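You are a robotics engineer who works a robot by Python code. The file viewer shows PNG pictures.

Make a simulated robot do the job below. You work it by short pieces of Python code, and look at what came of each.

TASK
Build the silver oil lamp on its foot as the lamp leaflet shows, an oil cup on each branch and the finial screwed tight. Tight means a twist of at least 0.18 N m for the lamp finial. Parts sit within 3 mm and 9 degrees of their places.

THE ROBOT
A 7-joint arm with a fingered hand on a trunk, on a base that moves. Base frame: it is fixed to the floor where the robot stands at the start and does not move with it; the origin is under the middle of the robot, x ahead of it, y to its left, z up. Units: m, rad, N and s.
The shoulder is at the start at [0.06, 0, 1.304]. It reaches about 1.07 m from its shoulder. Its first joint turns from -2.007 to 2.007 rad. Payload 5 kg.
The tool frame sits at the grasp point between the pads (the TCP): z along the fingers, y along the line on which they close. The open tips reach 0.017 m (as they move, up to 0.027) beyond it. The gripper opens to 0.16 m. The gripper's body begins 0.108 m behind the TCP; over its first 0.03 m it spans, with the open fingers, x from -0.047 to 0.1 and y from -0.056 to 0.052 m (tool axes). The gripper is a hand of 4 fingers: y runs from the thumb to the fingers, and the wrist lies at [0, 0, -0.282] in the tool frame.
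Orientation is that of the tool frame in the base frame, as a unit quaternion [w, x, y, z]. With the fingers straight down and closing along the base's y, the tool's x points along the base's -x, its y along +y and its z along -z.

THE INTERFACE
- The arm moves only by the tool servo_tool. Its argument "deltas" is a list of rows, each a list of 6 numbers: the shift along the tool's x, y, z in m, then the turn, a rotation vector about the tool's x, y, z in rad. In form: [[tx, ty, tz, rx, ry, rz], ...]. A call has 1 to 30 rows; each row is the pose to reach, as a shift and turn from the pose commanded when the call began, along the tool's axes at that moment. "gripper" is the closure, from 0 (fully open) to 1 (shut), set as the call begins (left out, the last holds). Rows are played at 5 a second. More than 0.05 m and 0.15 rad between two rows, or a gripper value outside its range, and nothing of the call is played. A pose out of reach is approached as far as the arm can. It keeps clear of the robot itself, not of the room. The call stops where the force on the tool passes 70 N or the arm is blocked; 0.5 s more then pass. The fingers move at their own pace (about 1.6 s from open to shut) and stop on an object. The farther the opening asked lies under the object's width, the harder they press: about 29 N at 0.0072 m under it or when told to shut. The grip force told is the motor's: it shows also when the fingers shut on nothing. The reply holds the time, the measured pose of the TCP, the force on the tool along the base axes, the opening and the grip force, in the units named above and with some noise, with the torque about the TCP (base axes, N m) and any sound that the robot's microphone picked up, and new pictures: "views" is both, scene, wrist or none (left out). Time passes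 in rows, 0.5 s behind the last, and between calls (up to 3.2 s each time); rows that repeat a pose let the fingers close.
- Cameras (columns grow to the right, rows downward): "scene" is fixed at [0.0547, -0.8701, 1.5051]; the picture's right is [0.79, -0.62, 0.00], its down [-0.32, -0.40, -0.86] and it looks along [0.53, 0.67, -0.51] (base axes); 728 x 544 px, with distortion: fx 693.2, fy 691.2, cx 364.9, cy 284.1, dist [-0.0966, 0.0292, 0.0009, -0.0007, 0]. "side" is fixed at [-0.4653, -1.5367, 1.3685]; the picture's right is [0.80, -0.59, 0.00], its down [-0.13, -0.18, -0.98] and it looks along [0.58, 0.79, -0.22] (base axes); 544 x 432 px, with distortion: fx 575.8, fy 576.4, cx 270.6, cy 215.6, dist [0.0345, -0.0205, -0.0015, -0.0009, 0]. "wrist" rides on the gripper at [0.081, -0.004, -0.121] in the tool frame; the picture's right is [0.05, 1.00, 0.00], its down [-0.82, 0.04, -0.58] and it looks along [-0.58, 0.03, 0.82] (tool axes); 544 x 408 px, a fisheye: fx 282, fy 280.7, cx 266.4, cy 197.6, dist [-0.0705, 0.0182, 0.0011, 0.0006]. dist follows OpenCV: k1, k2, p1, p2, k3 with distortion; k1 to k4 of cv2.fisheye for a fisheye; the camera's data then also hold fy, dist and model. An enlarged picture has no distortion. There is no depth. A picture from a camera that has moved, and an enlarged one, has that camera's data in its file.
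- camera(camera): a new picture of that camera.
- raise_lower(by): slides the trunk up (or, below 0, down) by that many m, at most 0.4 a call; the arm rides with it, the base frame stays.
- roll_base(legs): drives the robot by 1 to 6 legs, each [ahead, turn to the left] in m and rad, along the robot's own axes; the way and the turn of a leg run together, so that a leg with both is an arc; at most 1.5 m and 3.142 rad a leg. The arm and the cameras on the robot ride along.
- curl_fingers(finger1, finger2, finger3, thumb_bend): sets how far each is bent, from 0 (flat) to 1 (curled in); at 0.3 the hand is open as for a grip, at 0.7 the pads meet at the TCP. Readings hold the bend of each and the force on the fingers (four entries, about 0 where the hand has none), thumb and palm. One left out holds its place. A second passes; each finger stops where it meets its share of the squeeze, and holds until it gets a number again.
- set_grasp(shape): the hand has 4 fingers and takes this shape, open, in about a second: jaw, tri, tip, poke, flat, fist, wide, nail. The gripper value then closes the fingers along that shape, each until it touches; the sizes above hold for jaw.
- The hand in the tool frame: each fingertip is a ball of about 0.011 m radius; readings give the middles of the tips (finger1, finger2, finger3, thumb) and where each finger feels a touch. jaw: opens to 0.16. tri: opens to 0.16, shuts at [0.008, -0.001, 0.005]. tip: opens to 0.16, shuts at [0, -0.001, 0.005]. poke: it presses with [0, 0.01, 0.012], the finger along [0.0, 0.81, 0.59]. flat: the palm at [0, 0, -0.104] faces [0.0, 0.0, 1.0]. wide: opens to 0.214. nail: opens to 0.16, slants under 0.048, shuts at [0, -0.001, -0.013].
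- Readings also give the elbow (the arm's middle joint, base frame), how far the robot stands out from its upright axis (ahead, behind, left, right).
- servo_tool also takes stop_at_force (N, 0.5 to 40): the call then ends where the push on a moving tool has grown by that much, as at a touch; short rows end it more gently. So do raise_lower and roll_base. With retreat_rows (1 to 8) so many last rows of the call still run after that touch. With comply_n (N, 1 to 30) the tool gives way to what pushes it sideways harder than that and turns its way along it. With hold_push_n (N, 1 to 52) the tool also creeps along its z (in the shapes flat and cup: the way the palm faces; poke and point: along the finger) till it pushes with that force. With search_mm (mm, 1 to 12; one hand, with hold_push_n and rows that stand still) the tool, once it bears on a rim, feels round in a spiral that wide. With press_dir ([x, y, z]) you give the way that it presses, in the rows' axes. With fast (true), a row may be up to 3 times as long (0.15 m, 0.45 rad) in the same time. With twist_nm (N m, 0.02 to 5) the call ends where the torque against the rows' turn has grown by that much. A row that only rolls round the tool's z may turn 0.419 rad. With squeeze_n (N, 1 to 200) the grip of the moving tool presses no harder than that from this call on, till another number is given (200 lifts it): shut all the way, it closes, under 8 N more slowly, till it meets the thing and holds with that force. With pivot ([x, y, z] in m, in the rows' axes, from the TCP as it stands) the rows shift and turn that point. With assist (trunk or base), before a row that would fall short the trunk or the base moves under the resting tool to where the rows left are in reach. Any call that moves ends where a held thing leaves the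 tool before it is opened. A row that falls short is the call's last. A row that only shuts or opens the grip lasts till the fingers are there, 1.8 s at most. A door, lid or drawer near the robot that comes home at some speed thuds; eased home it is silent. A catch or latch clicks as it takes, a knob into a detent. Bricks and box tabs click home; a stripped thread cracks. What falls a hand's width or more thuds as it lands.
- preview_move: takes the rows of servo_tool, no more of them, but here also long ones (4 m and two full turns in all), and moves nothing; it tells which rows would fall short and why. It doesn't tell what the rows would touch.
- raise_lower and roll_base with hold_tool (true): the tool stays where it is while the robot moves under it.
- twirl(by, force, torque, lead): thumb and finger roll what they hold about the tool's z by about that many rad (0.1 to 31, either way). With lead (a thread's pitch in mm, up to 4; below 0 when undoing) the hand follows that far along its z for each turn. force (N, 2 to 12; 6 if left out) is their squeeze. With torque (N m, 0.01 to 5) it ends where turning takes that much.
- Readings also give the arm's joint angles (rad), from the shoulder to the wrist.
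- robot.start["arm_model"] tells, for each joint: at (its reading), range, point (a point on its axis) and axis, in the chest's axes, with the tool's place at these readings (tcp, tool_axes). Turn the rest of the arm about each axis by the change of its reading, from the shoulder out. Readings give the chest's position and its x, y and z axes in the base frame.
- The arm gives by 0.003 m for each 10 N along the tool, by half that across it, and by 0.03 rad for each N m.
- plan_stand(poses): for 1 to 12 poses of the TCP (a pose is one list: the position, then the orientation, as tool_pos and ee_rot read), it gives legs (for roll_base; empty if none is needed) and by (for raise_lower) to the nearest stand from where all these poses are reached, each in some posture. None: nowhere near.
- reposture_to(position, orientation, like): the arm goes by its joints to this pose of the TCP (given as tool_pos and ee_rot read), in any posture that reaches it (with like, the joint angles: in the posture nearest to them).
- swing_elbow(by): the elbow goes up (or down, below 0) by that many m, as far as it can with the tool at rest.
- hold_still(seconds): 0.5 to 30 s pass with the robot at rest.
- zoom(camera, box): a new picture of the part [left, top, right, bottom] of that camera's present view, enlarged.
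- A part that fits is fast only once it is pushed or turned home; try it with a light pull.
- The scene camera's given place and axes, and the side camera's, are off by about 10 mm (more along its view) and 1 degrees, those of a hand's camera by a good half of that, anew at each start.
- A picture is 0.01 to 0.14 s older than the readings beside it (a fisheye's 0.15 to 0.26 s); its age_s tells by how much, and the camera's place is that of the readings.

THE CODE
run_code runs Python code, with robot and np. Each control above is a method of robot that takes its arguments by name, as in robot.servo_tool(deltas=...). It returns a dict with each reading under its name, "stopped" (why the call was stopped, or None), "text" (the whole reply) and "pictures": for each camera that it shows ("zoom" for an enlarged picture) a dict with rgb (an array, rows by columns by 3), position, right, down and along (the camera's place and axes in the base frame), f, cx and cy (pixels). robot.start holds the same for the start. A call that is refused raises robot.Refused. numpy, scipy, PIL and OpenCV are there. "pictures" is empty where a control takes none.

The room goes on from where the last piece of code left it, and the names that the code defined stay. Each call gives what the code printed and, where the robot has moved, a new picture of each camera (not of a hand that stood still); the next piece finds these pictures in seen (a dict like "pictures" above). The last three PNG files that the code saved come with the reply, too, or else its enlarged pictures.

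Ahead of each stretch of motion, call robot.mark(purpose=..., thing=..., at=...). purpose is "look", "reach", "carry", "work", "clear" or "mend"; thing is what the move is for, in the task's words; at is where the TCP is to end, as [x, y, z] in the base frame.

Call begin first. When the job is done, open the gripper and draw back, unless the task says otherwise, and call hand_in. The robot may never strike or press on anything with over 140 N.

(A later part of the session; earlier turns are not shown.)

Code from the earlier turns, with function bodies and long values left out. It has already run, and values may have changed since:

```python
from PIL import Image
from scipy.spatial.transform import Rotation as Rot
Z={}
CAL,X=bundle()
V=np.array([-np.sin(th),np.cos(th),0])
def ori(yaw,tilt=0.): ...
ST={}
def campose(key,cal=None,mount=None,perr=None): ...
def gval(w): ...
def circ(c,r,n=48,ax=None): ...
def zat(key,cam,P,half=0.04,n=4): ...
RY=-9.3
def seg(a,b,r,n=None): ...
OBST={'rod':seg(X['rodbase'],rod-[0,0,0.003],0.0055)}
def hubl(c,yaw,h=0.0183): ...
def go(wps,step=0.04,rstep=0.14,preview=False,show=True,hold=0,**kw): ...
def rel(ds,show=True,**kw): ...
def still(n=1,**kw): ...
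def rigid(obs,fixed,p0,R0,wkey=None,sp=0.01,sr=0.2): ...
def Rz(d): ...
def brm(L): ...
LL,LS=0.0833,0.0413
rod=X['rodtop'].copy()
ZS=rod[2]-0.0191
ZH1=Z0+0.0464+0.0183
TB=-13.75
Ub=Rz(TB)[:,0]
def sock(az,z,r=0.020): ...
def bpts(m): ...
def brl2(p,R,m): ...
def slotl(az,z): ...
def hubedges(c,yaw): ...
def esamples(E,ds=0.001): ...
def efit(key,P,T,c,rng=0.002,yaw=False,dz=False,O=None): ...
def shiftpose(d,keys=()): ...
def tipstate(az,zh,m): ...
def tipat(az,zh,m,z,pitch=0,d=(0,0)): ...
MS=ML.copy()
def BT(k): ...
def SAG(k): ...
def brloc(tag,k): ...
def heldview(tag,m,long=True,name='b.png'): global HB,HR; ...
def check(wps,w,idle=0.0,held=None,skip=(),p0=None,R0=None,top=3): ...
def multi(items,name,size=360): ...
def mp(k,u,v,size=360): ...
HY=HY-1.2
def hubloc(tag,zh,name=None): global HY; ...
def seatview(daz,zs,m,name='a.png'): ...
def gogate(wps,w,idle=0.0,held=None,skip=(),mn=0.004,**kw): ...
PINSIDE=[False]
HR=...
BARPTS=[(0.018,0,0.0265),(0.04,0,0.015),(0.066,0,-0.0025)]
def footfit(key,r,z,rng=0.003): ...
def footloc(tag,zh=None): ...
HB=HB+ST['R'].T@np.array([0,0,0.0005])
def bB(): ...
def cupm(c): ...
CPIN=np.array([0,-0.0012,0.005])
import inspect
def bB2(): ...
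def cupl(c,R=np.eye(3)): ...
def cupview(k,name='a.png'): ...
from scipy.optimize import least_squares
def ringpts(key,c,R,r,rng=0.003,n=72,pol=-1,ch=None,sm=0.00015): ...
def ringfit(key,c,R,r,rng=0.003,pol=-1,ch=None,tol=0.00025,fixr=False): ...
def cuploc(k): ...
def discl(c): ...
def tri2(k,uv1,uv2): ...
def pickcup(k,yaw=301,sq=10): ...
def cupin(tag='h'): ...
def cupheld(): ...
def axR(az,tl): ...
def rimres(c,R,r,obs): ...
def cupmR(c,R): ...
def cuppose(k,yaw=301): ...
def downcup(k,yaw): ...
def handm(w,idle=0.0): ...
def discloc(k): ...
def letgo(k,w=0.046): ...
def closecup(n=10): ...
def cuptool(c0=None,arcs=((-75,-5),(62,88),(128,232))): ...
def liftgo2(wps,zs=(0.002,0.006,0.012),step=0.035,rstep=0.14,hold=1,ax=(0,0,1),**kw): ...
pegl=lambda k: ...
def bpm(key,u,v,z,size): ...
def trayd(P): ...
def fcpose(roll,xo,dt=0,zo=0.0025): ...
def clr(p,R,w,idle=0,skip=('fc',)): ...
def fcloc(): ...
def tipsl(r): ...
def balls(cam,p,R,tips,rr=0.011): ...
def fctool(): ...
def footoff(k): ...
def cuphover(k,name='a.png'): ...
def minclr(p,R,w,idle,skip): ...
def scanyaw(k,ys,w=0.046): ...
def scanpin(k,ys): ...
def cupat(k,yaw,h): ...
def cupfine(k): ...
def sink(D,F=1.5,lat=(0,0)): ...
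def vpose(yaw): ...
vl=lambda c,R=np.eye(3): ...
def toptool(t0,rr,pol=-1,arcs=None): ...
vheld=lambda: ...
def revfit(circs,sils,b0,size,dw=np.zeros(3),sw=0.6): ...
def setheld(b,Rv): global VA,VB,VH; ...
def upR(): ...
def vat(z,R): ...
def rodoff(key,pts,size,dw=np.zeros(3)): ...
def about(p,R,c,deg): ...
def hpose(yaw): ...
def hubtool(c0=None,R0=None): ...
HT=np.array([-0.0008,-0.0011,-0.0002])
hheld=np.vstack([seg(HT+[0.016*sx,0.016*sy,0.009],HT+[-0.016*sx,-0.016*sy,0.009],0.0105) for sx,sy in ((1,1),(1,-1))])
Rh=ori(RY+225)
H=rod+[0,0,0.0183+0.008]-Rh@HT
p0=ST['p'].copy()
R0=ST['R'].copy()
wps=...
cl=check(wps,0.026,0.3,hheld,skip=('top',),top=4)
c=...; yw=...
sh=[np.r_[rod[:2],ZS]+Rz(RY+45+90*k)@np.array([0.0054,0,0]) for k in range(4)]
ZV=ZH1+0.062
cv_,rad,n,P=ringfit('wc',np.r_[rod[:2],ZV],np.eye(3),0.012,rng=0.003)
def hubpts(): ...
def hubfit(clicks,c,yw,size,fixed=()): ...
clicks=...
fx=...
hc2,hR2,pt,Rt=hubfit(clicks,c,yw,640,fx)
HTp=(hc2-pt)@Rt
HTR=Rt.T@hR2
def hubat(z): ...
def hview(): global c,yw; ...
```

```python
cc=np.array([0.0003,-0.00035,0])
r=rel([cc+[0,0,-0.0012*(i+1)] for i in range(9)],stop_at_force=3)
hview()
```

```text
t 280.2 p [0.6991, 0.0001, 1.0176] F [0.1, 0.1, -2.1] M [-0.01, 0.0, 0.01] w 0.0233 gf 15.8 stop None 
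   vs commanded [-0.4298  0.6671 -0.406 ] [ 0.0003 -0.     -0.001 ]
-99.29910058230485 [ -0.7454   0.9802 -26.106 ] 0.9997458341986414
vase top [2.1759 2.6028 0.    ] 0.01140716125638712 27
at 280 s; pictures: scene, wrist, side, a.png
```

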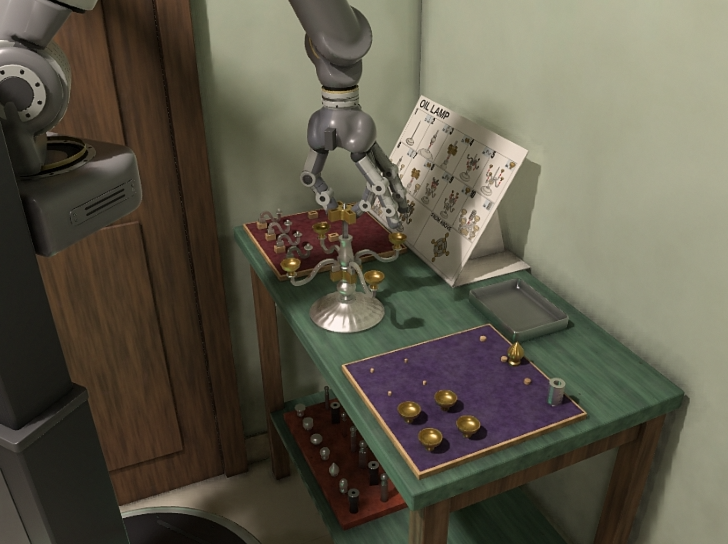

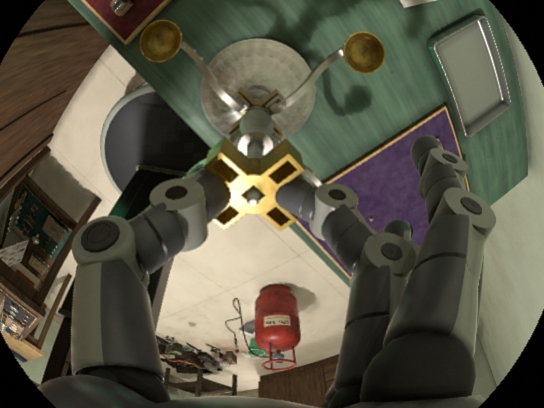

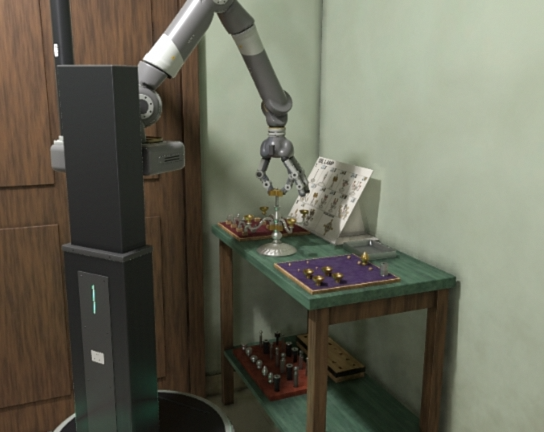

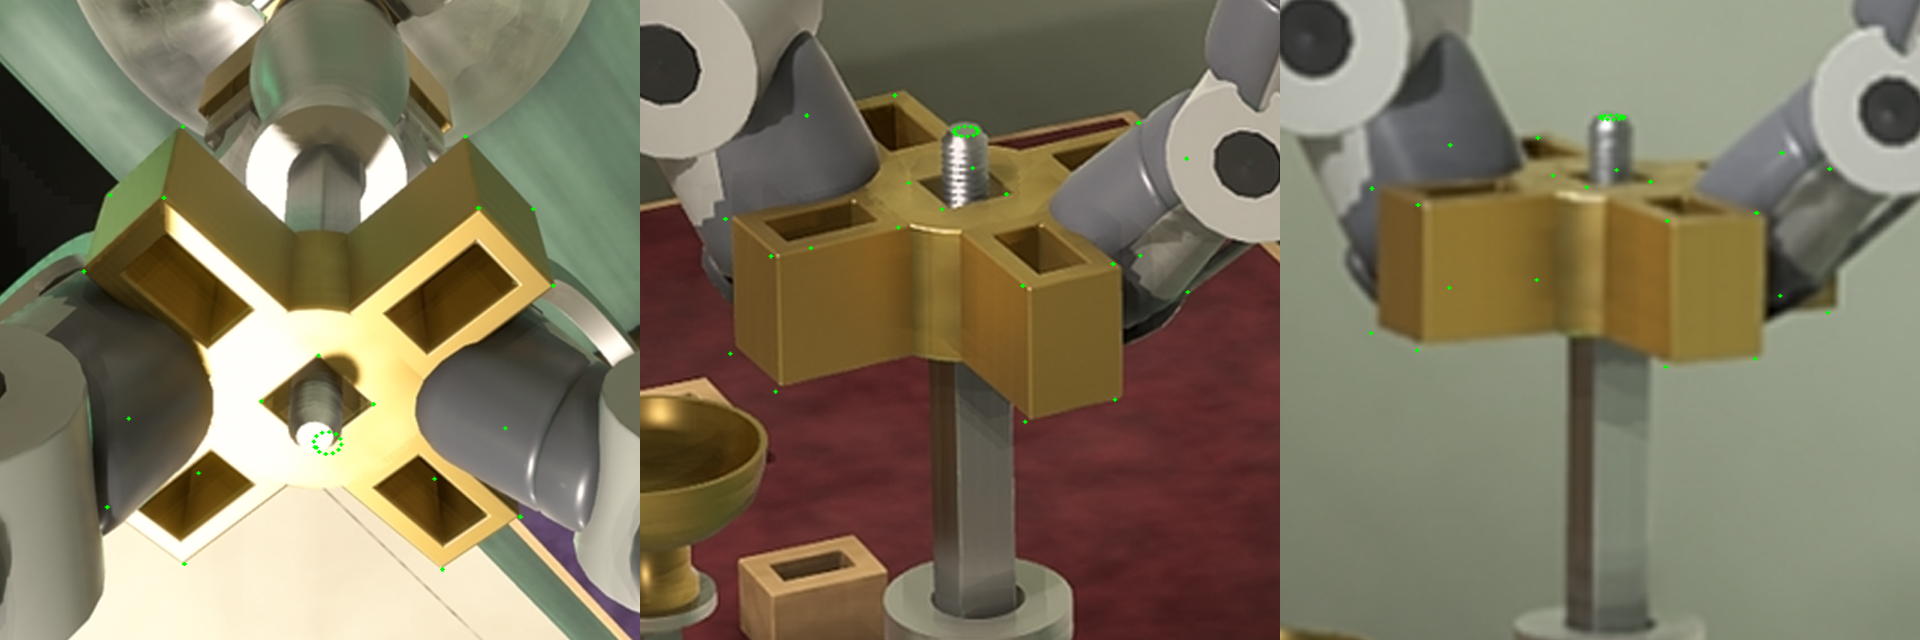

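```python
D=c[2]-0.0183-ZV
cl=check([(ST['p']-[0,0,D+0.001],ST['R'])],0.024,0.3,skip=('rod','Vase'),top=3)
if cl>0.005:
    ds=list(np.arange(0.004,D-0.005,0.004))+[D-0.004,D-0.002,D-0.0007,D+0.0005]
    r=rel([[0,0,-d] for d in ds],comply_n=1.5,stop_at_force=5)
    c=ST['p']+ST['R']@HTp; print(c[2]-0.0183,ZV)
    multi([(cam,c-[0,0,0.012],0.04,[]) for cam in ('wrist','scene','side')],'a.png',size=480)
```

```text
check: KA 35mm @0.86 [0.03  0.092 0.006]; KD 37mm @0.86 [-0.03   0.092  0.006]; LB 43mm @0.86 [ 0.    -0.023  0.004]
t 283.0 p [0.6995, -0.0012, 0.9796] F [0.8, 0.1, -0.8] M [0.0, -0.02, 0.01] w 0.0233 gf 15.7 stop None 
   vs commanded [ 0.5037 -0.8934  0.053 ] [-0.0004 -0.001   0.0002]
0.9613704214218762 0.961844791525905
at 283 s; pictures: scene, wrist, side, a.png
```

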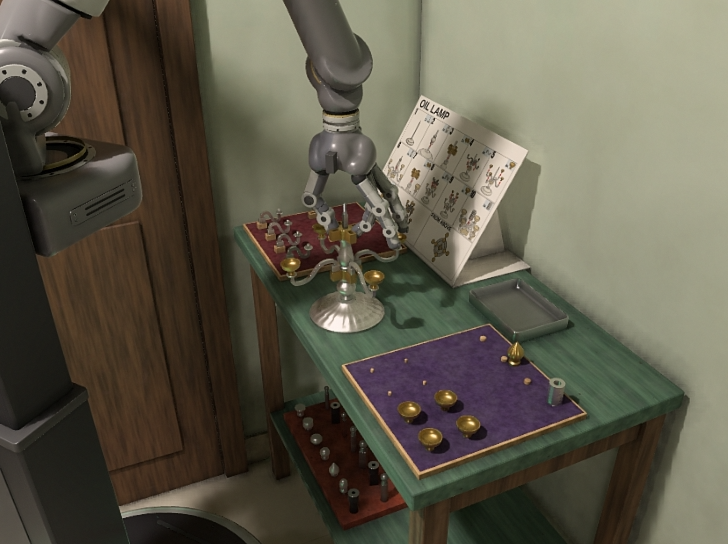

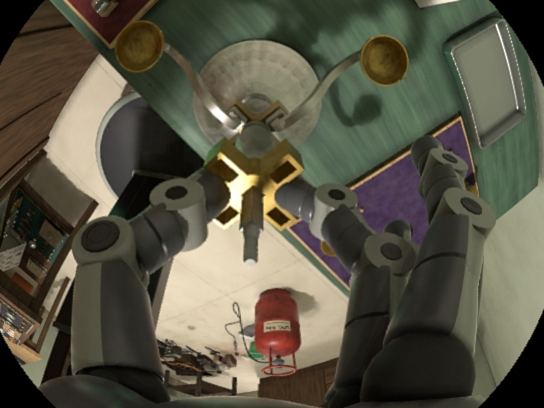

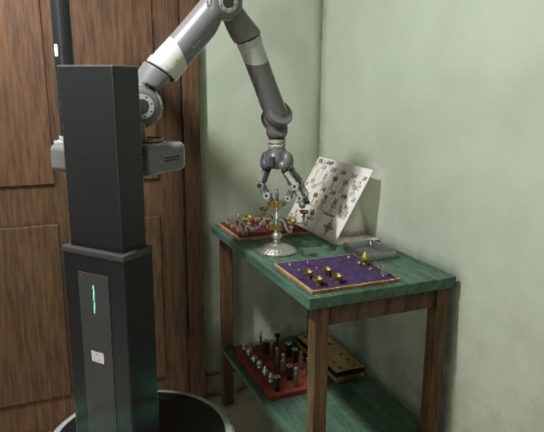

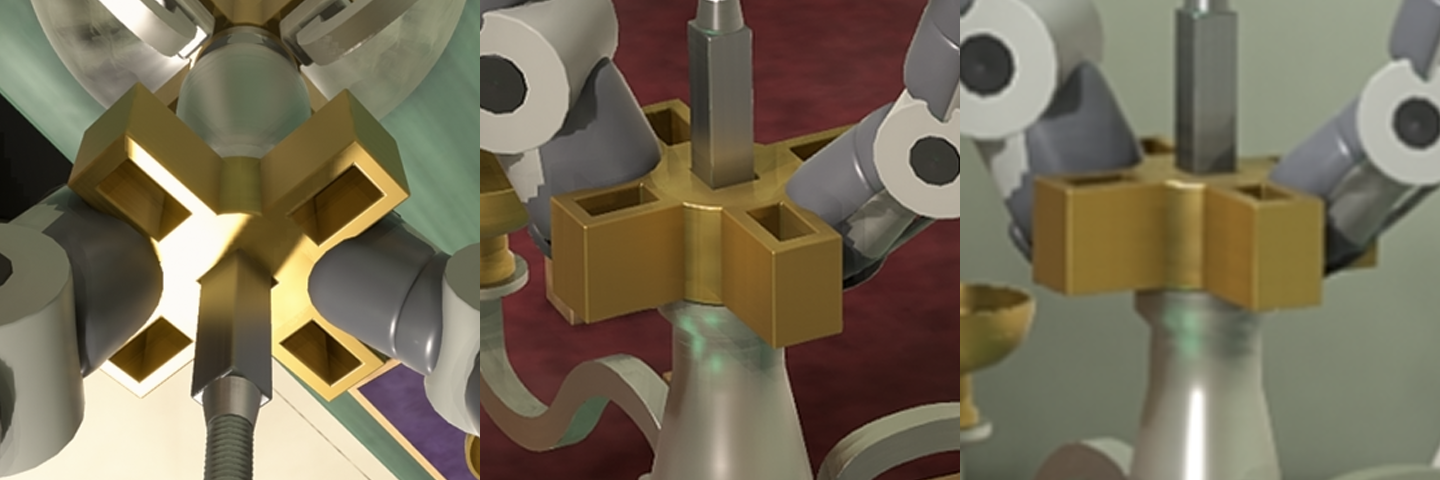

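```python
robot.mark(purpose='clear',thing='hub',at=[float(a) for a in ST['p']+[0,0,0.07]])
r=still(1,gripper=gval(0.04)); print(r['fingertips'])
ZH2=ZV+0.0183
hc=np.r_[rod[:2],ZH2]; zat('whx','wrist',hc,0.04,n=2); dh,dy,qq=efit('whx',*esamples(hubedges(hc,HY)),hc,rng=0.003,yaw=True,dz=True); print('hub',dh*1000,dy,qq,HY)
multi([(cam,hc-[0,0,0.012],0.04,hubl(hc,HY+dy)) for cam in ('wrist','scene','side')],'a.png',size=480)
print(MS,LS,TB,{k:X[k] for k in ('s1','s2','s3','s4')},BARPTS,PINSIDE, OBST['hub1'].shape, list(OBST))
```

```text
t 284.3 p [0.6996, -0.0013, 0.9795] F [-0.11, 0.1, -0.25] M [0.04, 0.02, 0.02] w 0.0413 gf 0.0 stop None 
   vs commanded [ 0.3261 -0.5073 -0.0814] [-0.0001 -0.0002 -0.    ]
[[0.0302, 0.1244, -0.0141], [0.0, 0.0308, 0.0058], [-0.0299, 0.1231, -0.013], [-0.0002, -0.0331, 0.0037]]
hub [-0.9117  0.4492 -1.1495] 0.5458474027062765 (np.float64(2.480811626589511), np.int64(281)) -10.039850766093831
[ 0.0057  0.003   0.0127 -0.0055  0.0087  0.0044  0.011   0.0432  0.0172  0.0253] 0.0413 -13.75 {'s1': array([0.7502, 0.1967, 0.8513]), 's2': array([0.7652, 0.2583, 0.8514]), 's3': array([0.78  , 0.3192, 0.8514]), 's4': array([0.7944, 0.3819, 0.8514])} [(0.018, 0, 0.0265), (0.04, 0, 0.015), (0.066, 0, -0.0025)] [False] (22, 4) ['rod', 'c5', 'c6', 'c7', 'c8', 'rib', 'fin', 's1', 's2', 's3', 's4', 'hub1', 'LA', 'LC', 'LD', 'LB', 'KB', 'KA', 'pegc1', 'pegc2', 'pegc4', 'foot', 'KD', 'KC', 'Vase']
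at 284 s; pictures: scene, wrist, side, a.png
```

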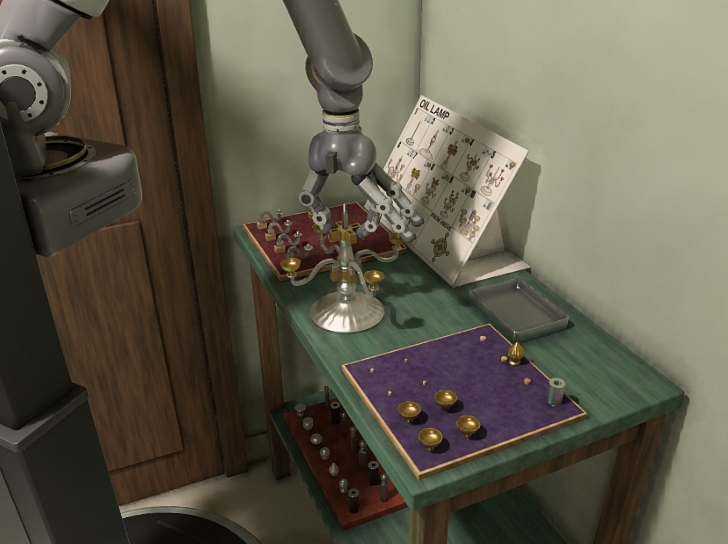

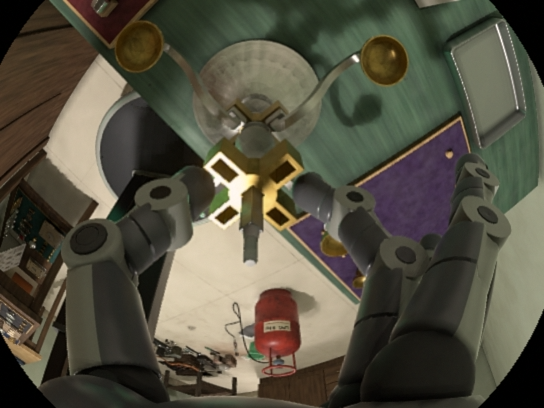

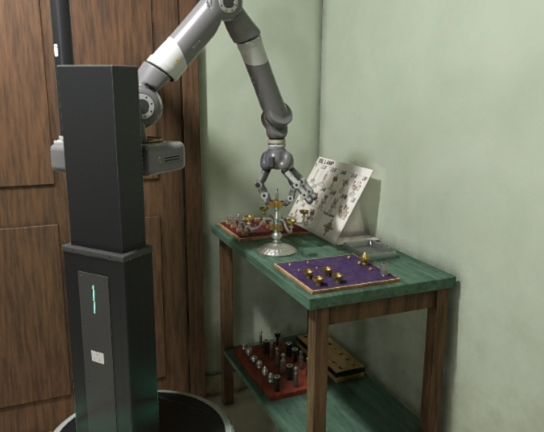

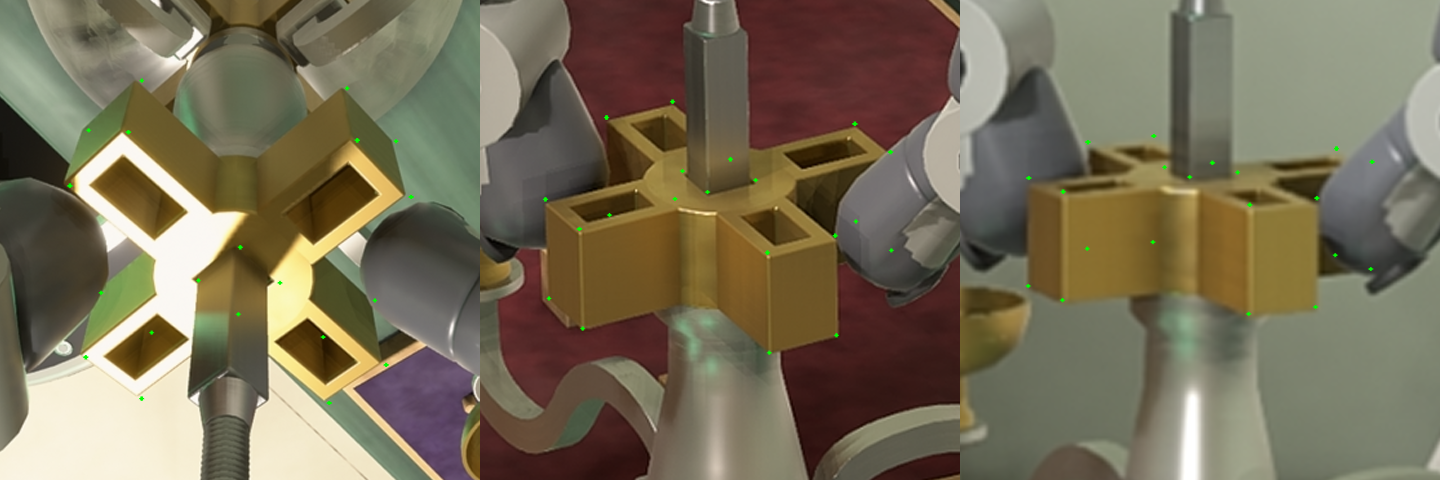

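```python
ZH2=0.9796; HY1=HY; HY=-9.5
OBST['hub2']=OBST['hub1']+[0,0,ZH2-ZH1,0]
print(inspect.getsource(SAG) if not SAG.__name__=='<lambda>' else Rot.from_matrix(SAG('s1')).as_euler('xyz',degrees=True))
PRE=Rot.from_euler('x',-3.5,degrees=True).as_matrix()
def gpose(k,yaw,tilt):
    R=ori(yaw,tilt)@PRE; return BT(k)+0.0105*Ub+[0,0,0.0228]-R@CPIN,R
G,Rg=gpose('s2',180+TB,0); print('pinch axis',Rg@np.array([0,27,2.])/27)
for tl in (0,5,9):
    G,Rg=gpose('s2',180+TB,tl); print(tl,[minclr(G,Rg,*x,('s2',)) for x in ((0.026,0),(0.004,0.1),(0.004,0.2),(0.004,0.3))])
R=Rz(TB); L=brl2(BT('s2'),R@SAG('s2'),MS)+[[BT('s2')+0.0105*Ub+[0,0,0.0228]]]
multi([(cam,BT('s2')+0.02*Ub+[0,0,0.008],0.035,L) for cam in ('scene','side')],'a.png',size=560)
```

```text
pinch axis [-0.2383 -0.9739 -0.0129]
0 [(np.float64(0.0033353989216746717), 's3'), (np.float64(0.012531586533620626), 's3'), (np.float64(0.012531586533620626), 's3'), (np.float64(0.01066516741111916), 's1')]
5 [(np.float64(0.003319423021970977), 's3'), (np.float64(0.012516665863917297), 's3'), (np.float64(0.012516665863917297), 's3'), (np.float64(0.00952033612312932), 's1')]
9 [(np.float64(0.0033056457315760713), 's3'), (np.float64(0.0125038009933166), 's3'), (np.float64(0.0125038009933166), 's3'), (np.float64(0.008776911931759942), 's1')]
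at 284 s; pictures: a.png
```

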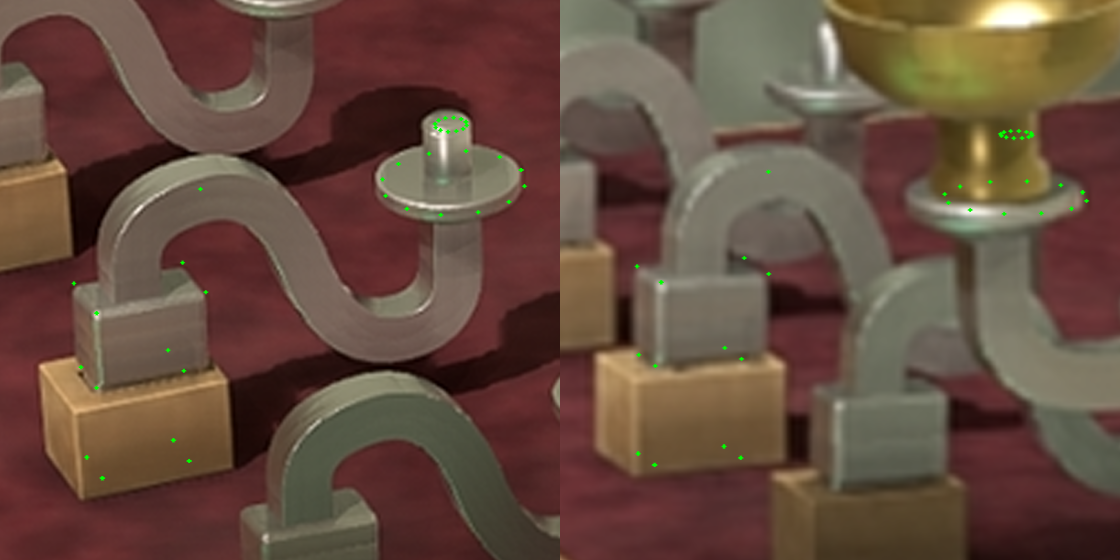

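```python
PINSIDE[0]=True
G,Rg=gpose('s2',180+TB,6); p0=ST['p'].copy(); R0=ST['R'].copy()
wps=[(p0+[0,0,0.045],R0),(p0+[0.002,0.015,0.08],ori(212)),(np.array([0.715,0.14,1.05]),ori(195)),(G+V*0.018+[0,0,0.13],ori(172,4)),(G+V*0.018+[0,0,0.05],Rg),(G+V*0.002+[0,0,0.026],Rg)]
check(wps,0.04,0,top=4); check(wps[1:],0.022,0,p0=wps[0][0],top=4); check(wps[:1],0.022,0,top=3); go(wps,preview=True)
```

```text
check: hub2 -0mm @0.00 [ 0.    -0.031  0.004]; rod 12mm @0.10 [0.    0.031 0.005]; Vase 19mm @0.00 [ 0.    -0.031  0.004]; s3 21mm @0.99 [ 0.    -0.051 -0.014]
  check: rod 4mm @0.00 [0.    0.022 0.005]; s2 18mm @0.99 [ 0.    -0.022  0.004]; LB 22mm @0.99 [ 0.03   0.125 -0.015]; KB 25mm @0.97 [ 0.03   0.125 -0.015]
  check: hub2 -6mm @0.00 [ 0.    -0.022  0.004]; rod 4mm @0.38 [ 0.    -0.022  0.004]; Vase 13mm @0.00 [ 0.    -0.022  0.004]
14 every row is in reach
at 284 s; pictures: scene, wrist, side
```

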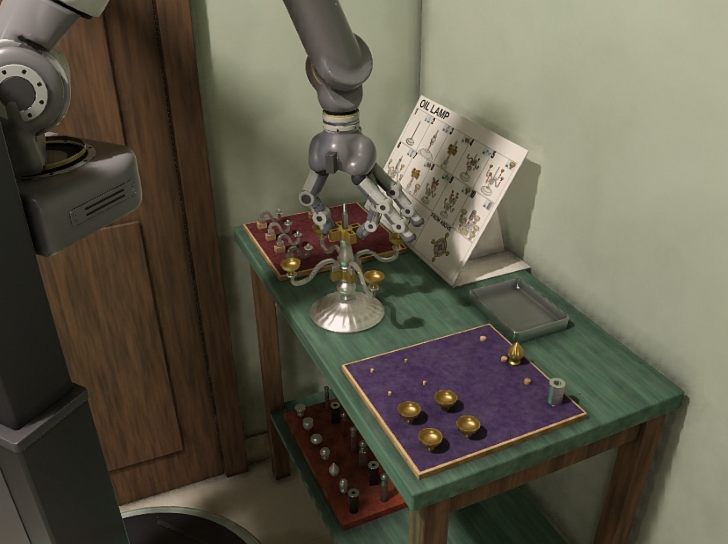

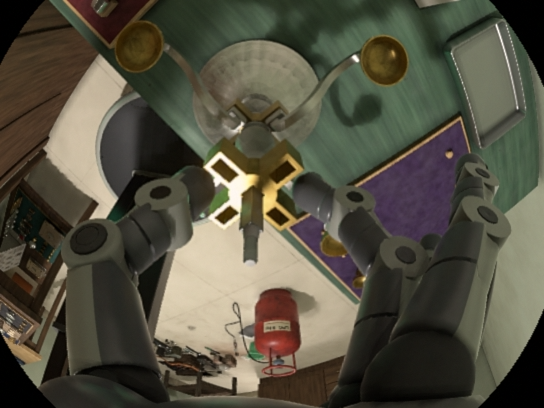

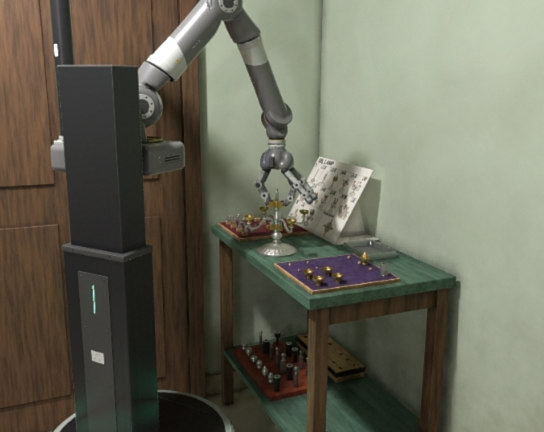

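```python
robot.mark(purpose='reach',thing='short branch',at=[float(a) for a in G])
r=gogate(wps,0.04,0,skip=('hub2',),hold=1)
d,dy=brloc('s2','s2')
```

```text
check: rod 12mm @0.10 [0.    0.031 0.005]; Vase 19mm @0.00 [ 0.    -0.031  0.004]; s3 21mm @0.99 [ 0.    -0.051 -0.014]
t 287.5 p [0.733, 0.2639, 0.8783] F [0.6, 0.0, 0.1] M [0.05, -0.01, 0.0] w 0.0414 gf 0.0 stop None 
   q [0.096, 0.972, 0.04, 1.686, -0.223, 0.705, 2.033]
  branch seen at [-2.18 -0.04  0.  ] dyaw -0.3 q 2.7 n 212
at 288 s; pictures: scene, wrist, side, a.png
```

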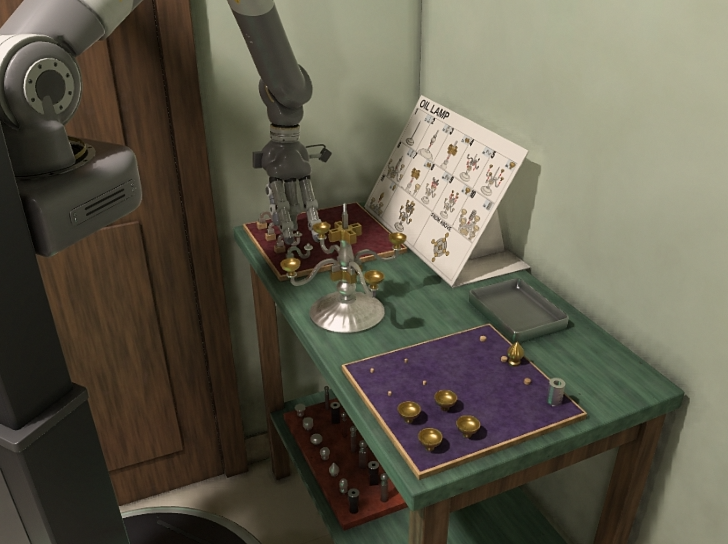

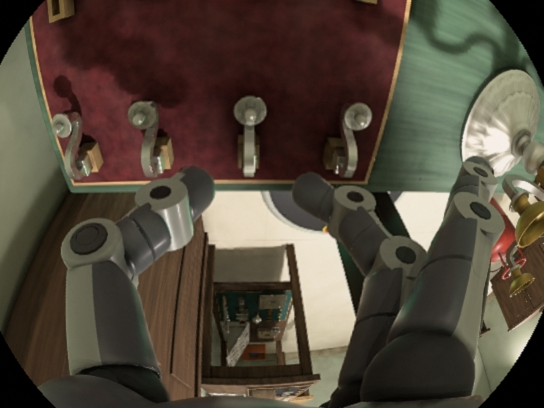

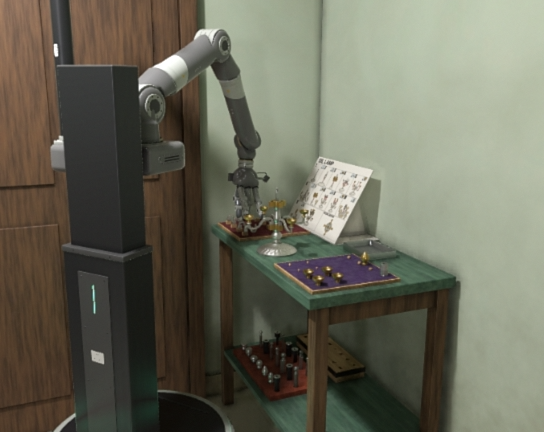

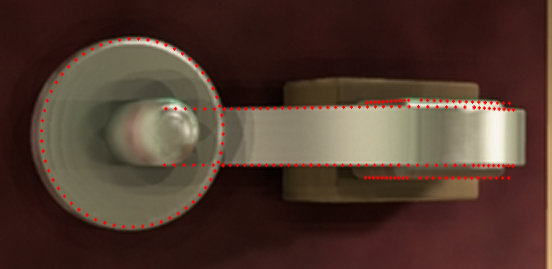

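```python
def downbr(k,yaw,tilt,d):
    G,Rg=gpose(k,yaw,tilt); shiftpose(d)
    r=go([(G+[0,0,0.012],Rg),(G,Rg)],step=0.009,gripper=gval(0.022),squeeze_n=16)
    return chkbr(k)
def chkbr(k):
    r=ST['r']; d,dy=brloc(k+'b',k); pc=BT(k)+0.0105*Ub+[0,0,0.0228]
    print('  pinch point in tool',((pc+d-ST['p'])@ST['R']*1000).round(2))
    tp=[r['fingertips'][1],r['fingertips'][3]]
    multi([(cam,pc,0.03,balls(cam,ST['p']-d,ST['R'],tp)+[[pc]]) for cam in ('scene','side')],'b.png',size=480); return d
d=downbr('s2',180+TB,6,d)
```

```text
t 289.0 p [0.7338, 0.2686, 0.8546] F [0.5, 0.2, 0.5] M [-0.01, 0.03, -0.01] w 0.0211 gf 0.0 stop None 
   q [0.084, 1.023, 0.035, 1.66, -0.209, 0.675, 2.046]
  branch seen at [-2.45  0.43  0.  ] dyaw -0.3 q 2.6 n 212
  pinch point in tool [-1.29  1.03  6.11]
at 289 s; pictures: scene, wrist, side, a.png, b.png
```

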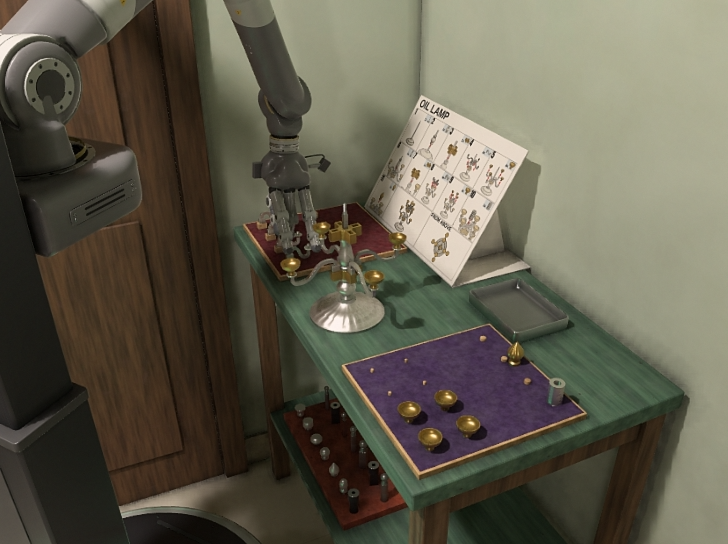

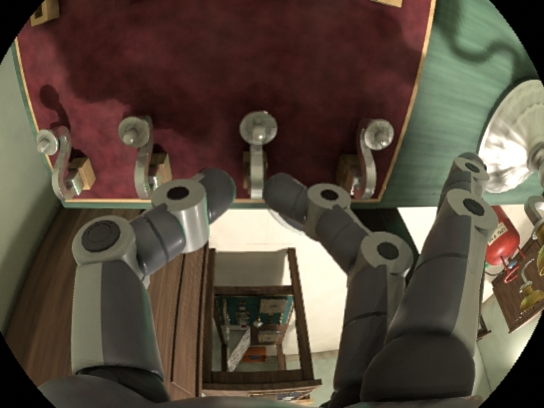

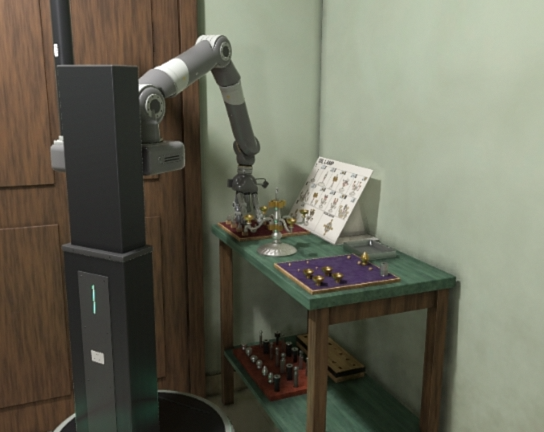

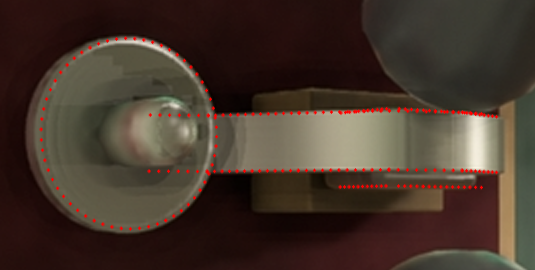

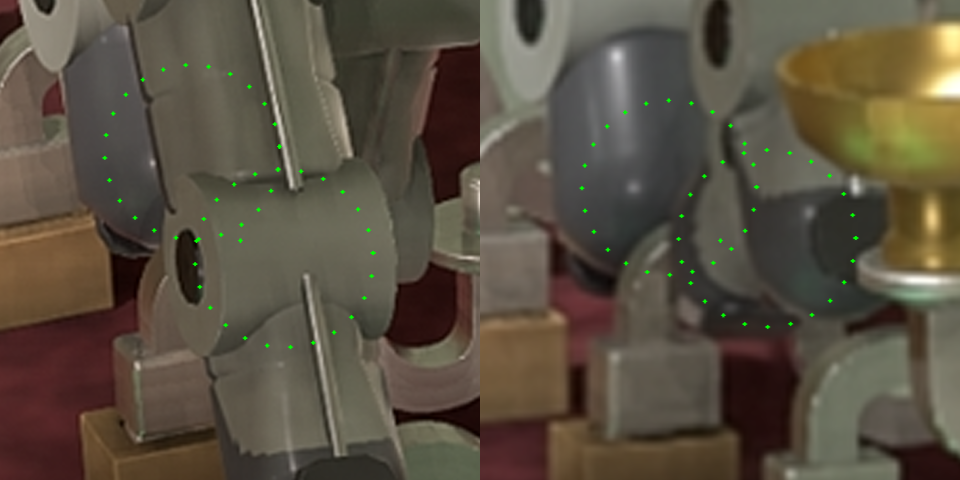

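```python
def closebr(k,d,sq=16):
    global HB,HR
    praw=np.array(ST['r']['tool_pos'])
    r=still(1,gripper=1.0,squeeze_n=sq); t=np.array(r['fingertips']); print(t[1],t[3],r['finger forces'],r.get('touch'))
    p=np.array(r['tool_pos']); HB=ST['R'].T@(BT(k)+d-p); HR=ST['R'].T@Rz(TB)@SAG(k); print('  HB',HB*1000)
    return abs(t[1,2]-0.006)<0.0025 and abs(t[3,2]-0.004)<0.0025 and abs(t[1,1]+t[3,1])<0.009 and min(r['finger forces'][1],r['finger forces'][4])>4
ok=closebr('s2',d); print(ok)
heldview('s2',MS,False)
```

```text
t 290.7 p [0.7338, 0.2683, 0.8542] F [-0.03, -0.16, 0.14] M [-0.05, 0.02, 0.0] w 0.0029 gf 16.3 stop None 
   vs commanded [-0.0553 -0.2994 -0.4004] [-0.0003  0.      0.0002]
[-0.0004  0.0116  0.0061] [ 0.0002 -0.012   0.0025] [0.0, 14.0, 0.1, 0.0, 13.2, 0.0] [None, [-0.0001, 0.0029, 0.005], None, [-0.0002, -0.0021, 0.0043]]
  HB [-9.8228  0.0396 28.9447]
True
  in hand: shift [ 0.53 -1.57 -0.33] turn [-0.5 -0.7  0.4] score 2.76 tip in tool [-8.57 -2.09 41.13]
at 291 s; pictures: scene, wrist, side, b.png
```

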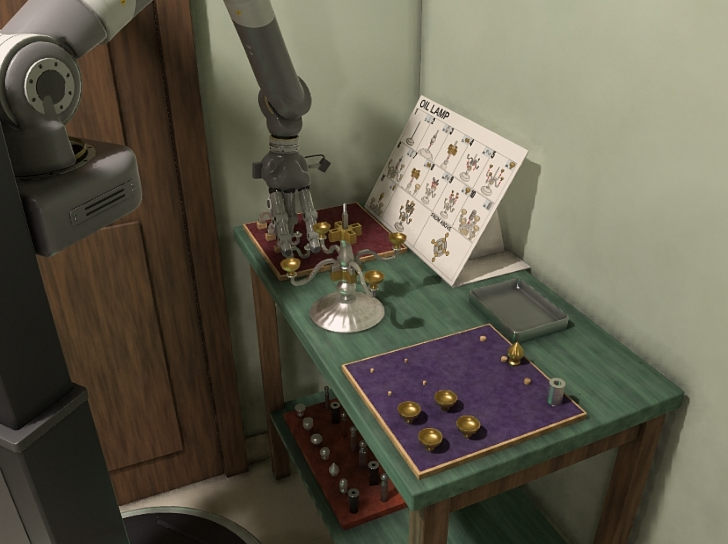

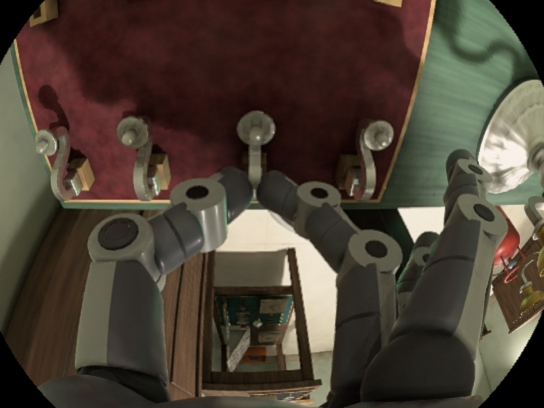

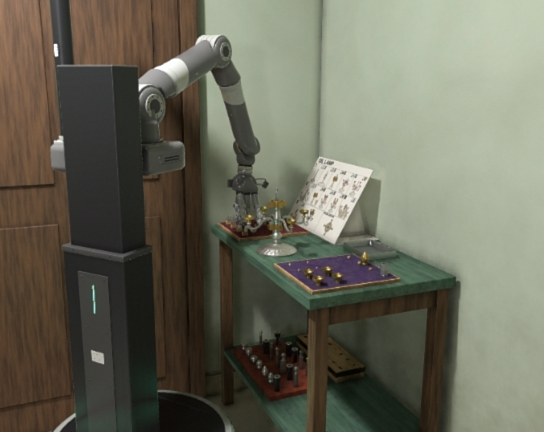

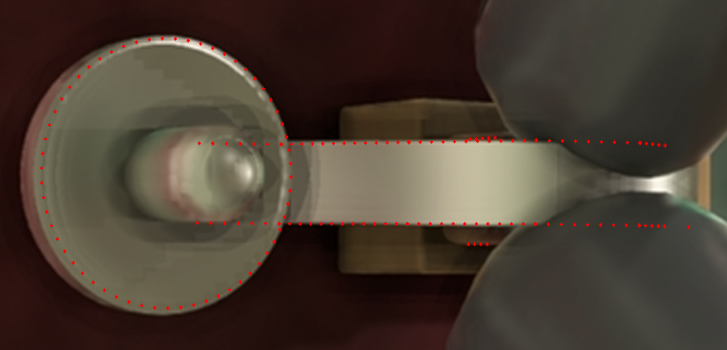

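```python
OBST.pop('s2',None)
def brheld(): 
    S=np.vstack([brm(LS),seg((0,0,0),(0,0,-0.008),0.005)]); return np.c_[HB+S[:,:3]@HR.T,S[:,3]]
AB=HY+90; p0=ST['p'].copy(); R0=ST['R'].copy()
H,Rh=tipat(AB,ZH2,MS,0.006,d=(0.0005,0))
wps=[(p0+V*0.004+[0,0,0.06],R0),(p0+V*0.0+[0,0,0.13],ori(190,4)),(np.array([0.722,0.17,1.06]),ori(225,4)),(H+[0.004,0.03,0.02],Rh),(H+[0,0.002,0.008],Rh),(H,Rh)]
cl=check(wps,0.003,0.3,brheld(),skip=('top','hub2'),top=4)
if cl>0.003:
    robot.mark(purpose='carry',thing='short branch',at=[float(a) for a in H-[0,0,0.0187]])
    r=liftgo2(wps,zs=(0.003,0.008,0.014,0.02),squeeze_n=13); print(r['fingertips'],r['finger forces'])
    heldview('s2',MS,False); hubloc('s2',ZH2); tipstate(HY+90,ZH2,MS); seatview(90,ZH2,MS)
```

```text
check: rod 6mm @0.99 [-0.013 -0.001  0.024]; s1 10mm @0.00 [0.03  0.092 0.006]; s3 14mm @0.00 [ 0.    -0.032 -0.014]; Vase 28mm @0.99 [-0.009 -0.002  0.036]
t 295.4 p [0.705, 0.0308, 1.0272] F [0.5, -0.1, -0.8] M [0.0, 0.0, -0.06] w 0.0026 gf 13.2 stop None 
   vs commanded [0.4529 0.833  1.4449] [-0.0013  0.0003  0.0039]
   q [0.735, 0.496, 0.302, 2.131, -0.62, 0.623, 0.367]
[[0.0294, 0.0939, 0.0052], [-0.0004, 0.0116, 0.0061], [-0.0299, 0.0952, 0.0038], [0.0002, -0.012, 0.0025]] [0.0, 11.9, 0.0, 0.0, 11.9, 0.0]
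  in hand: shift [ 0.33 -0.11 -0.26] turn [ 1.1 -3.8  0.1] score 2.02 tip in tool [-10.6   -2.87  40.2 ]
  hub seen at [0.48 2.   0.04] dyaw 0.1 q 1.6 n 75
tip (rad,tan,z) [-2.93  0.68  8.03] roll,pitch,yaw [ 1.   3.8 -0.2] hand pitch -4.6
at 295 s; pictures: scene, wrist, side, b.png, a.png
```

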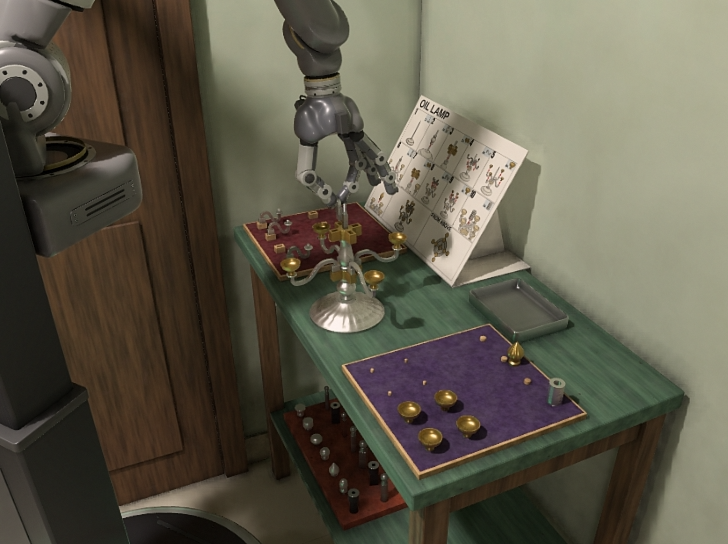

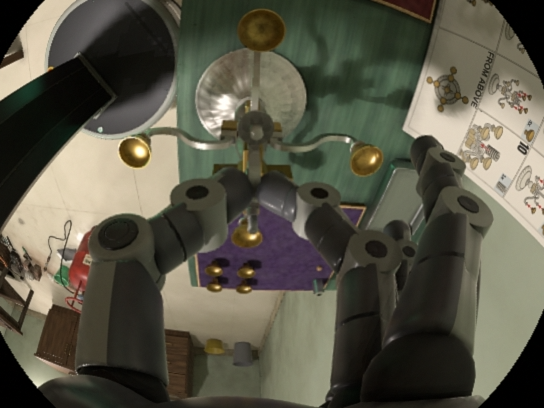

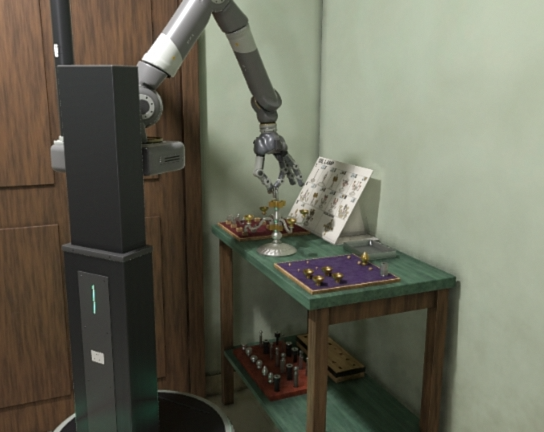

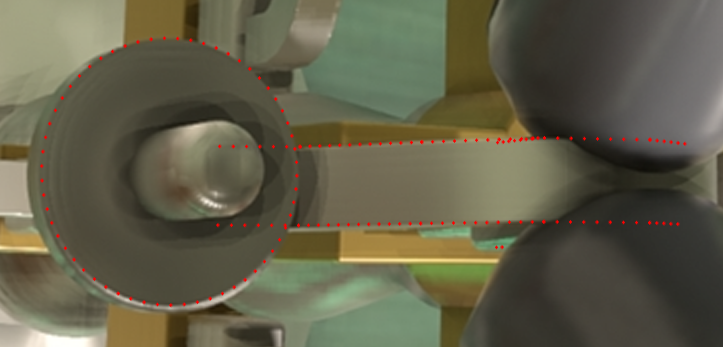

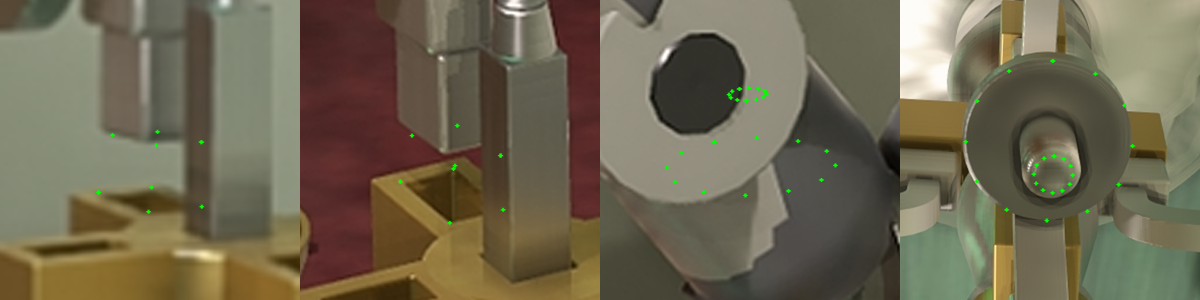

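```python
def bigview(daz,name='a.png',L=True,size=600):
    az=HY+daz; b=ST['p']+ST['R']@HB; Rb=ST['R']@HR; ls=brl2(b,Rb,MS) if L else []; c=(sock(az,ZH2)+b)/2+Rz(az)@np.array([0.002,0,0.004])
    multi([('side',c,0.025,ls[:2]+slotl(az,ZH2)),('scene',c,0.025,ls[:2]+slotl(az,ZH2)),('wrist',c+Rz(az)@np.array([0.008,0,0]),0.035,hubl(np.r_[rod[:2],ZH2],HY)[::5]+ls[6:])],name,size=size)
bigview(90)
```

```text
at 295 s; pictures: a.png
```

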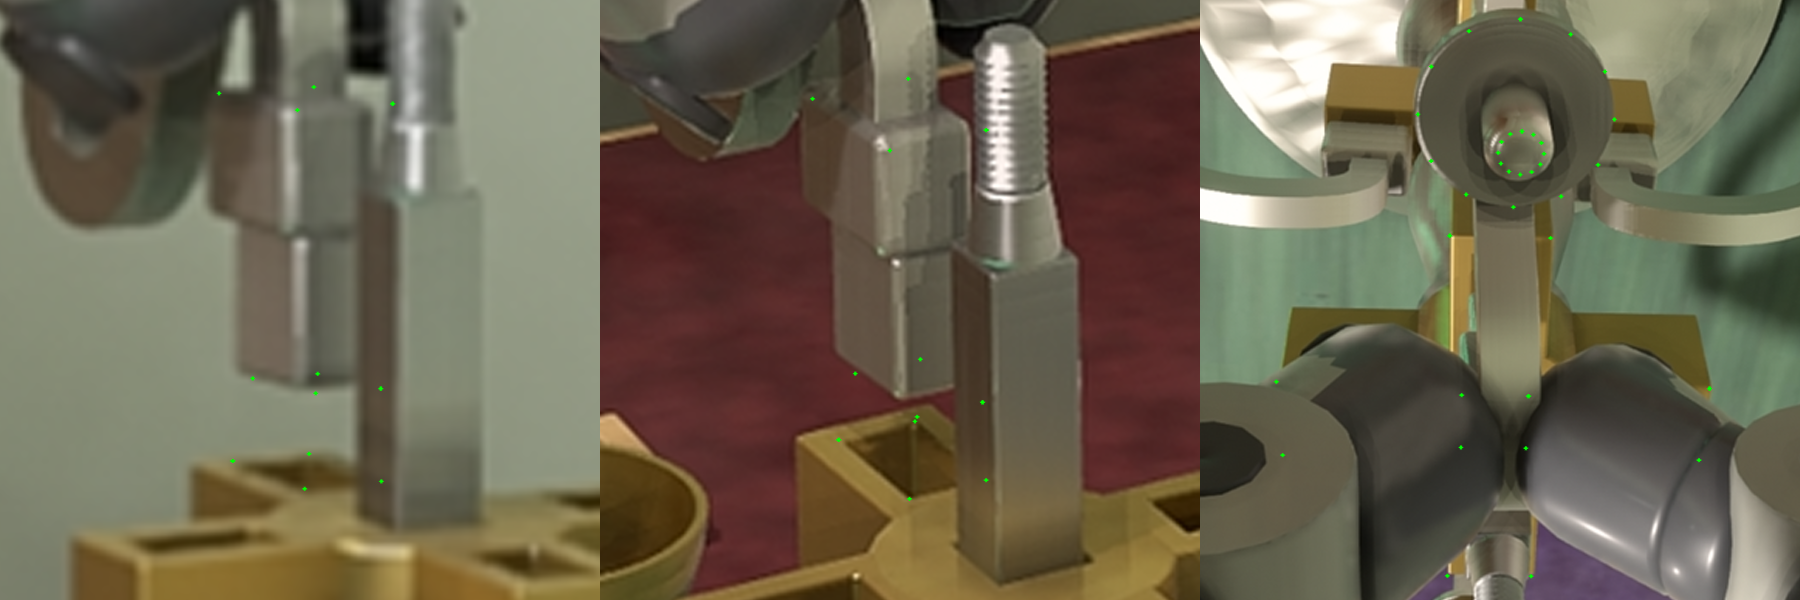

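```python
def fit3(S,Sc,Wr,size=600,sig=(0.001,0.0005,0.001,0.03,0.08,0.015),stool=0.0006,bar=None):
    global HB,HR
    pk=[(n,'msi0',mp('msi0',*q,size),0.0003) for n,q in S.items()]+[(n,'msc1',mp('msc1',*q,size),0.00022) for n,q in Sc.items()]+[(n,'mwr2',mp('mwr2',*q,size),0.00012) for n,q in Wr.items()]
    Cc,Rc=campose('mwr2')
    for n in (bar or [(0.011,0,0.0262),(0.023,0,0.014)]):
        x=(ST['p']+ST['R']@(HB+HR@np.array(n))-Cc)@Rc; pk.append((tuple(n),'mwr2',x[:2]/x[2],np.array([0.0001,0.003])))
    D=bpts(MS); pc=np.array([0,-0.001,0.005]); ch=0.00018
    for k in list(D):
        if len(k)==4 and k[0] in 'tk': D[k]=D[k]+ch*np.array([1 if k[2]=='b' else -1,1 if k[3]=='r' else -1,(1 if k[1]=='0' else -1)])
    def pose(x):
        Dm=Rot.from_rotvec(x[3:6]).as_matrix(); return pc+Dm@(HB-pc)+x[:3],Dm@HR
    def f(x):
        hb,hr=pose(x); r=[x[:6]/np.array(sig),x[6:9]/stool]
        for n,key,nn,sg in pk:
            C,Rc=campose(key); P=ST['p']+ST['R']@(hb+hr@(D[n] if isinstance(n,str) else np.array(n)))
            if Z[key]['cam']!='wrist': P=P+x[6:9]
            xc=(P-C)@Rc; r.append((xc[:2]/xc[2]-nn)*xc[2]/sg)
        return np.concatenate(r)
    s=least_squares(f,np.zeros(9),x_scale=0.001,loss='soft_l1'); x=s.x
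    print('in-hand shift',(x[:3]*1000).round(2),'turn',np.degrees(x[3:6]).round(1),'tool',(x[6:9]*1000).round(2),'res',np.linalg.norm(s.fun[9:].reshape(-1,2),axis=1).round(1))
    HB,HR=pose(x); ST['p']=ST['p']+x[6:9]
print('wrist cam vs ST',(Z['mwr2']['position']-(ST['p']+ST['R']@np.array([0.081,-0.004,-0.121])))*1000)
```

```text
wrist cam vs ST [-0.4292 -0.0401 -0.3648]
at 295 s; pictures: none, as the robot has not moved
```

```python
def closebr(k,d,sq=13):
    global HB,HR
    HB=ST['R'].T@(BT(k)+d-ST['p']); HR=ST['R'].T@Rz(TB)@SAG(k)
    r=still(1,gripper=1.0,squeeze_n=sq); t=np.array(r['fingertips']); print(t[1],t[3],r['finger forces'],r.get('touch'),'HB',HB*1000)
    return abs(t[1,2]-0.006)<0.0025 and abs(t[3,2]-0.004)<0.0025 and abs(t[1,1]+t[3,1])<0.009 and min(r['finger forces'][1],r['finger forces'][4])>4
fit3({'t0bl':(303,386),'t0fl':(239,374),'k0bl':(288,235),'k1bl':(286,106),'k1fl':(210,93),'k0fl':(212,214)},
     {'t0bl':(903,398),'t0fl':(835,351),'k1bl':(880,140),'k0bl':(883,254),'k0fl':(805,203),'k1br':(967,120)},
     {'pin':(1521,152),'disc':(1515.5,113)})
tipstate(HY+90,ZH2,MS); bigview(90)
```

```text
in-hand shift [ 0.81  0.02 -0.5 ] turn [-0.1  1.8 -0.1] tool [ 0.55  1.51 -0.04] res [0.8 2.1 0.7 0.4 2.  1.  0.3 2.8 0.4 2.1 0.7 1.5 0.7 0.4 0.2 0.2]
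tip (rad,tan,z) [0.59 0.33 8.01] roll,pitch,yaw [1. 2. 0.] hand pitch -4.6
at 295 s; pictures: a.png
```

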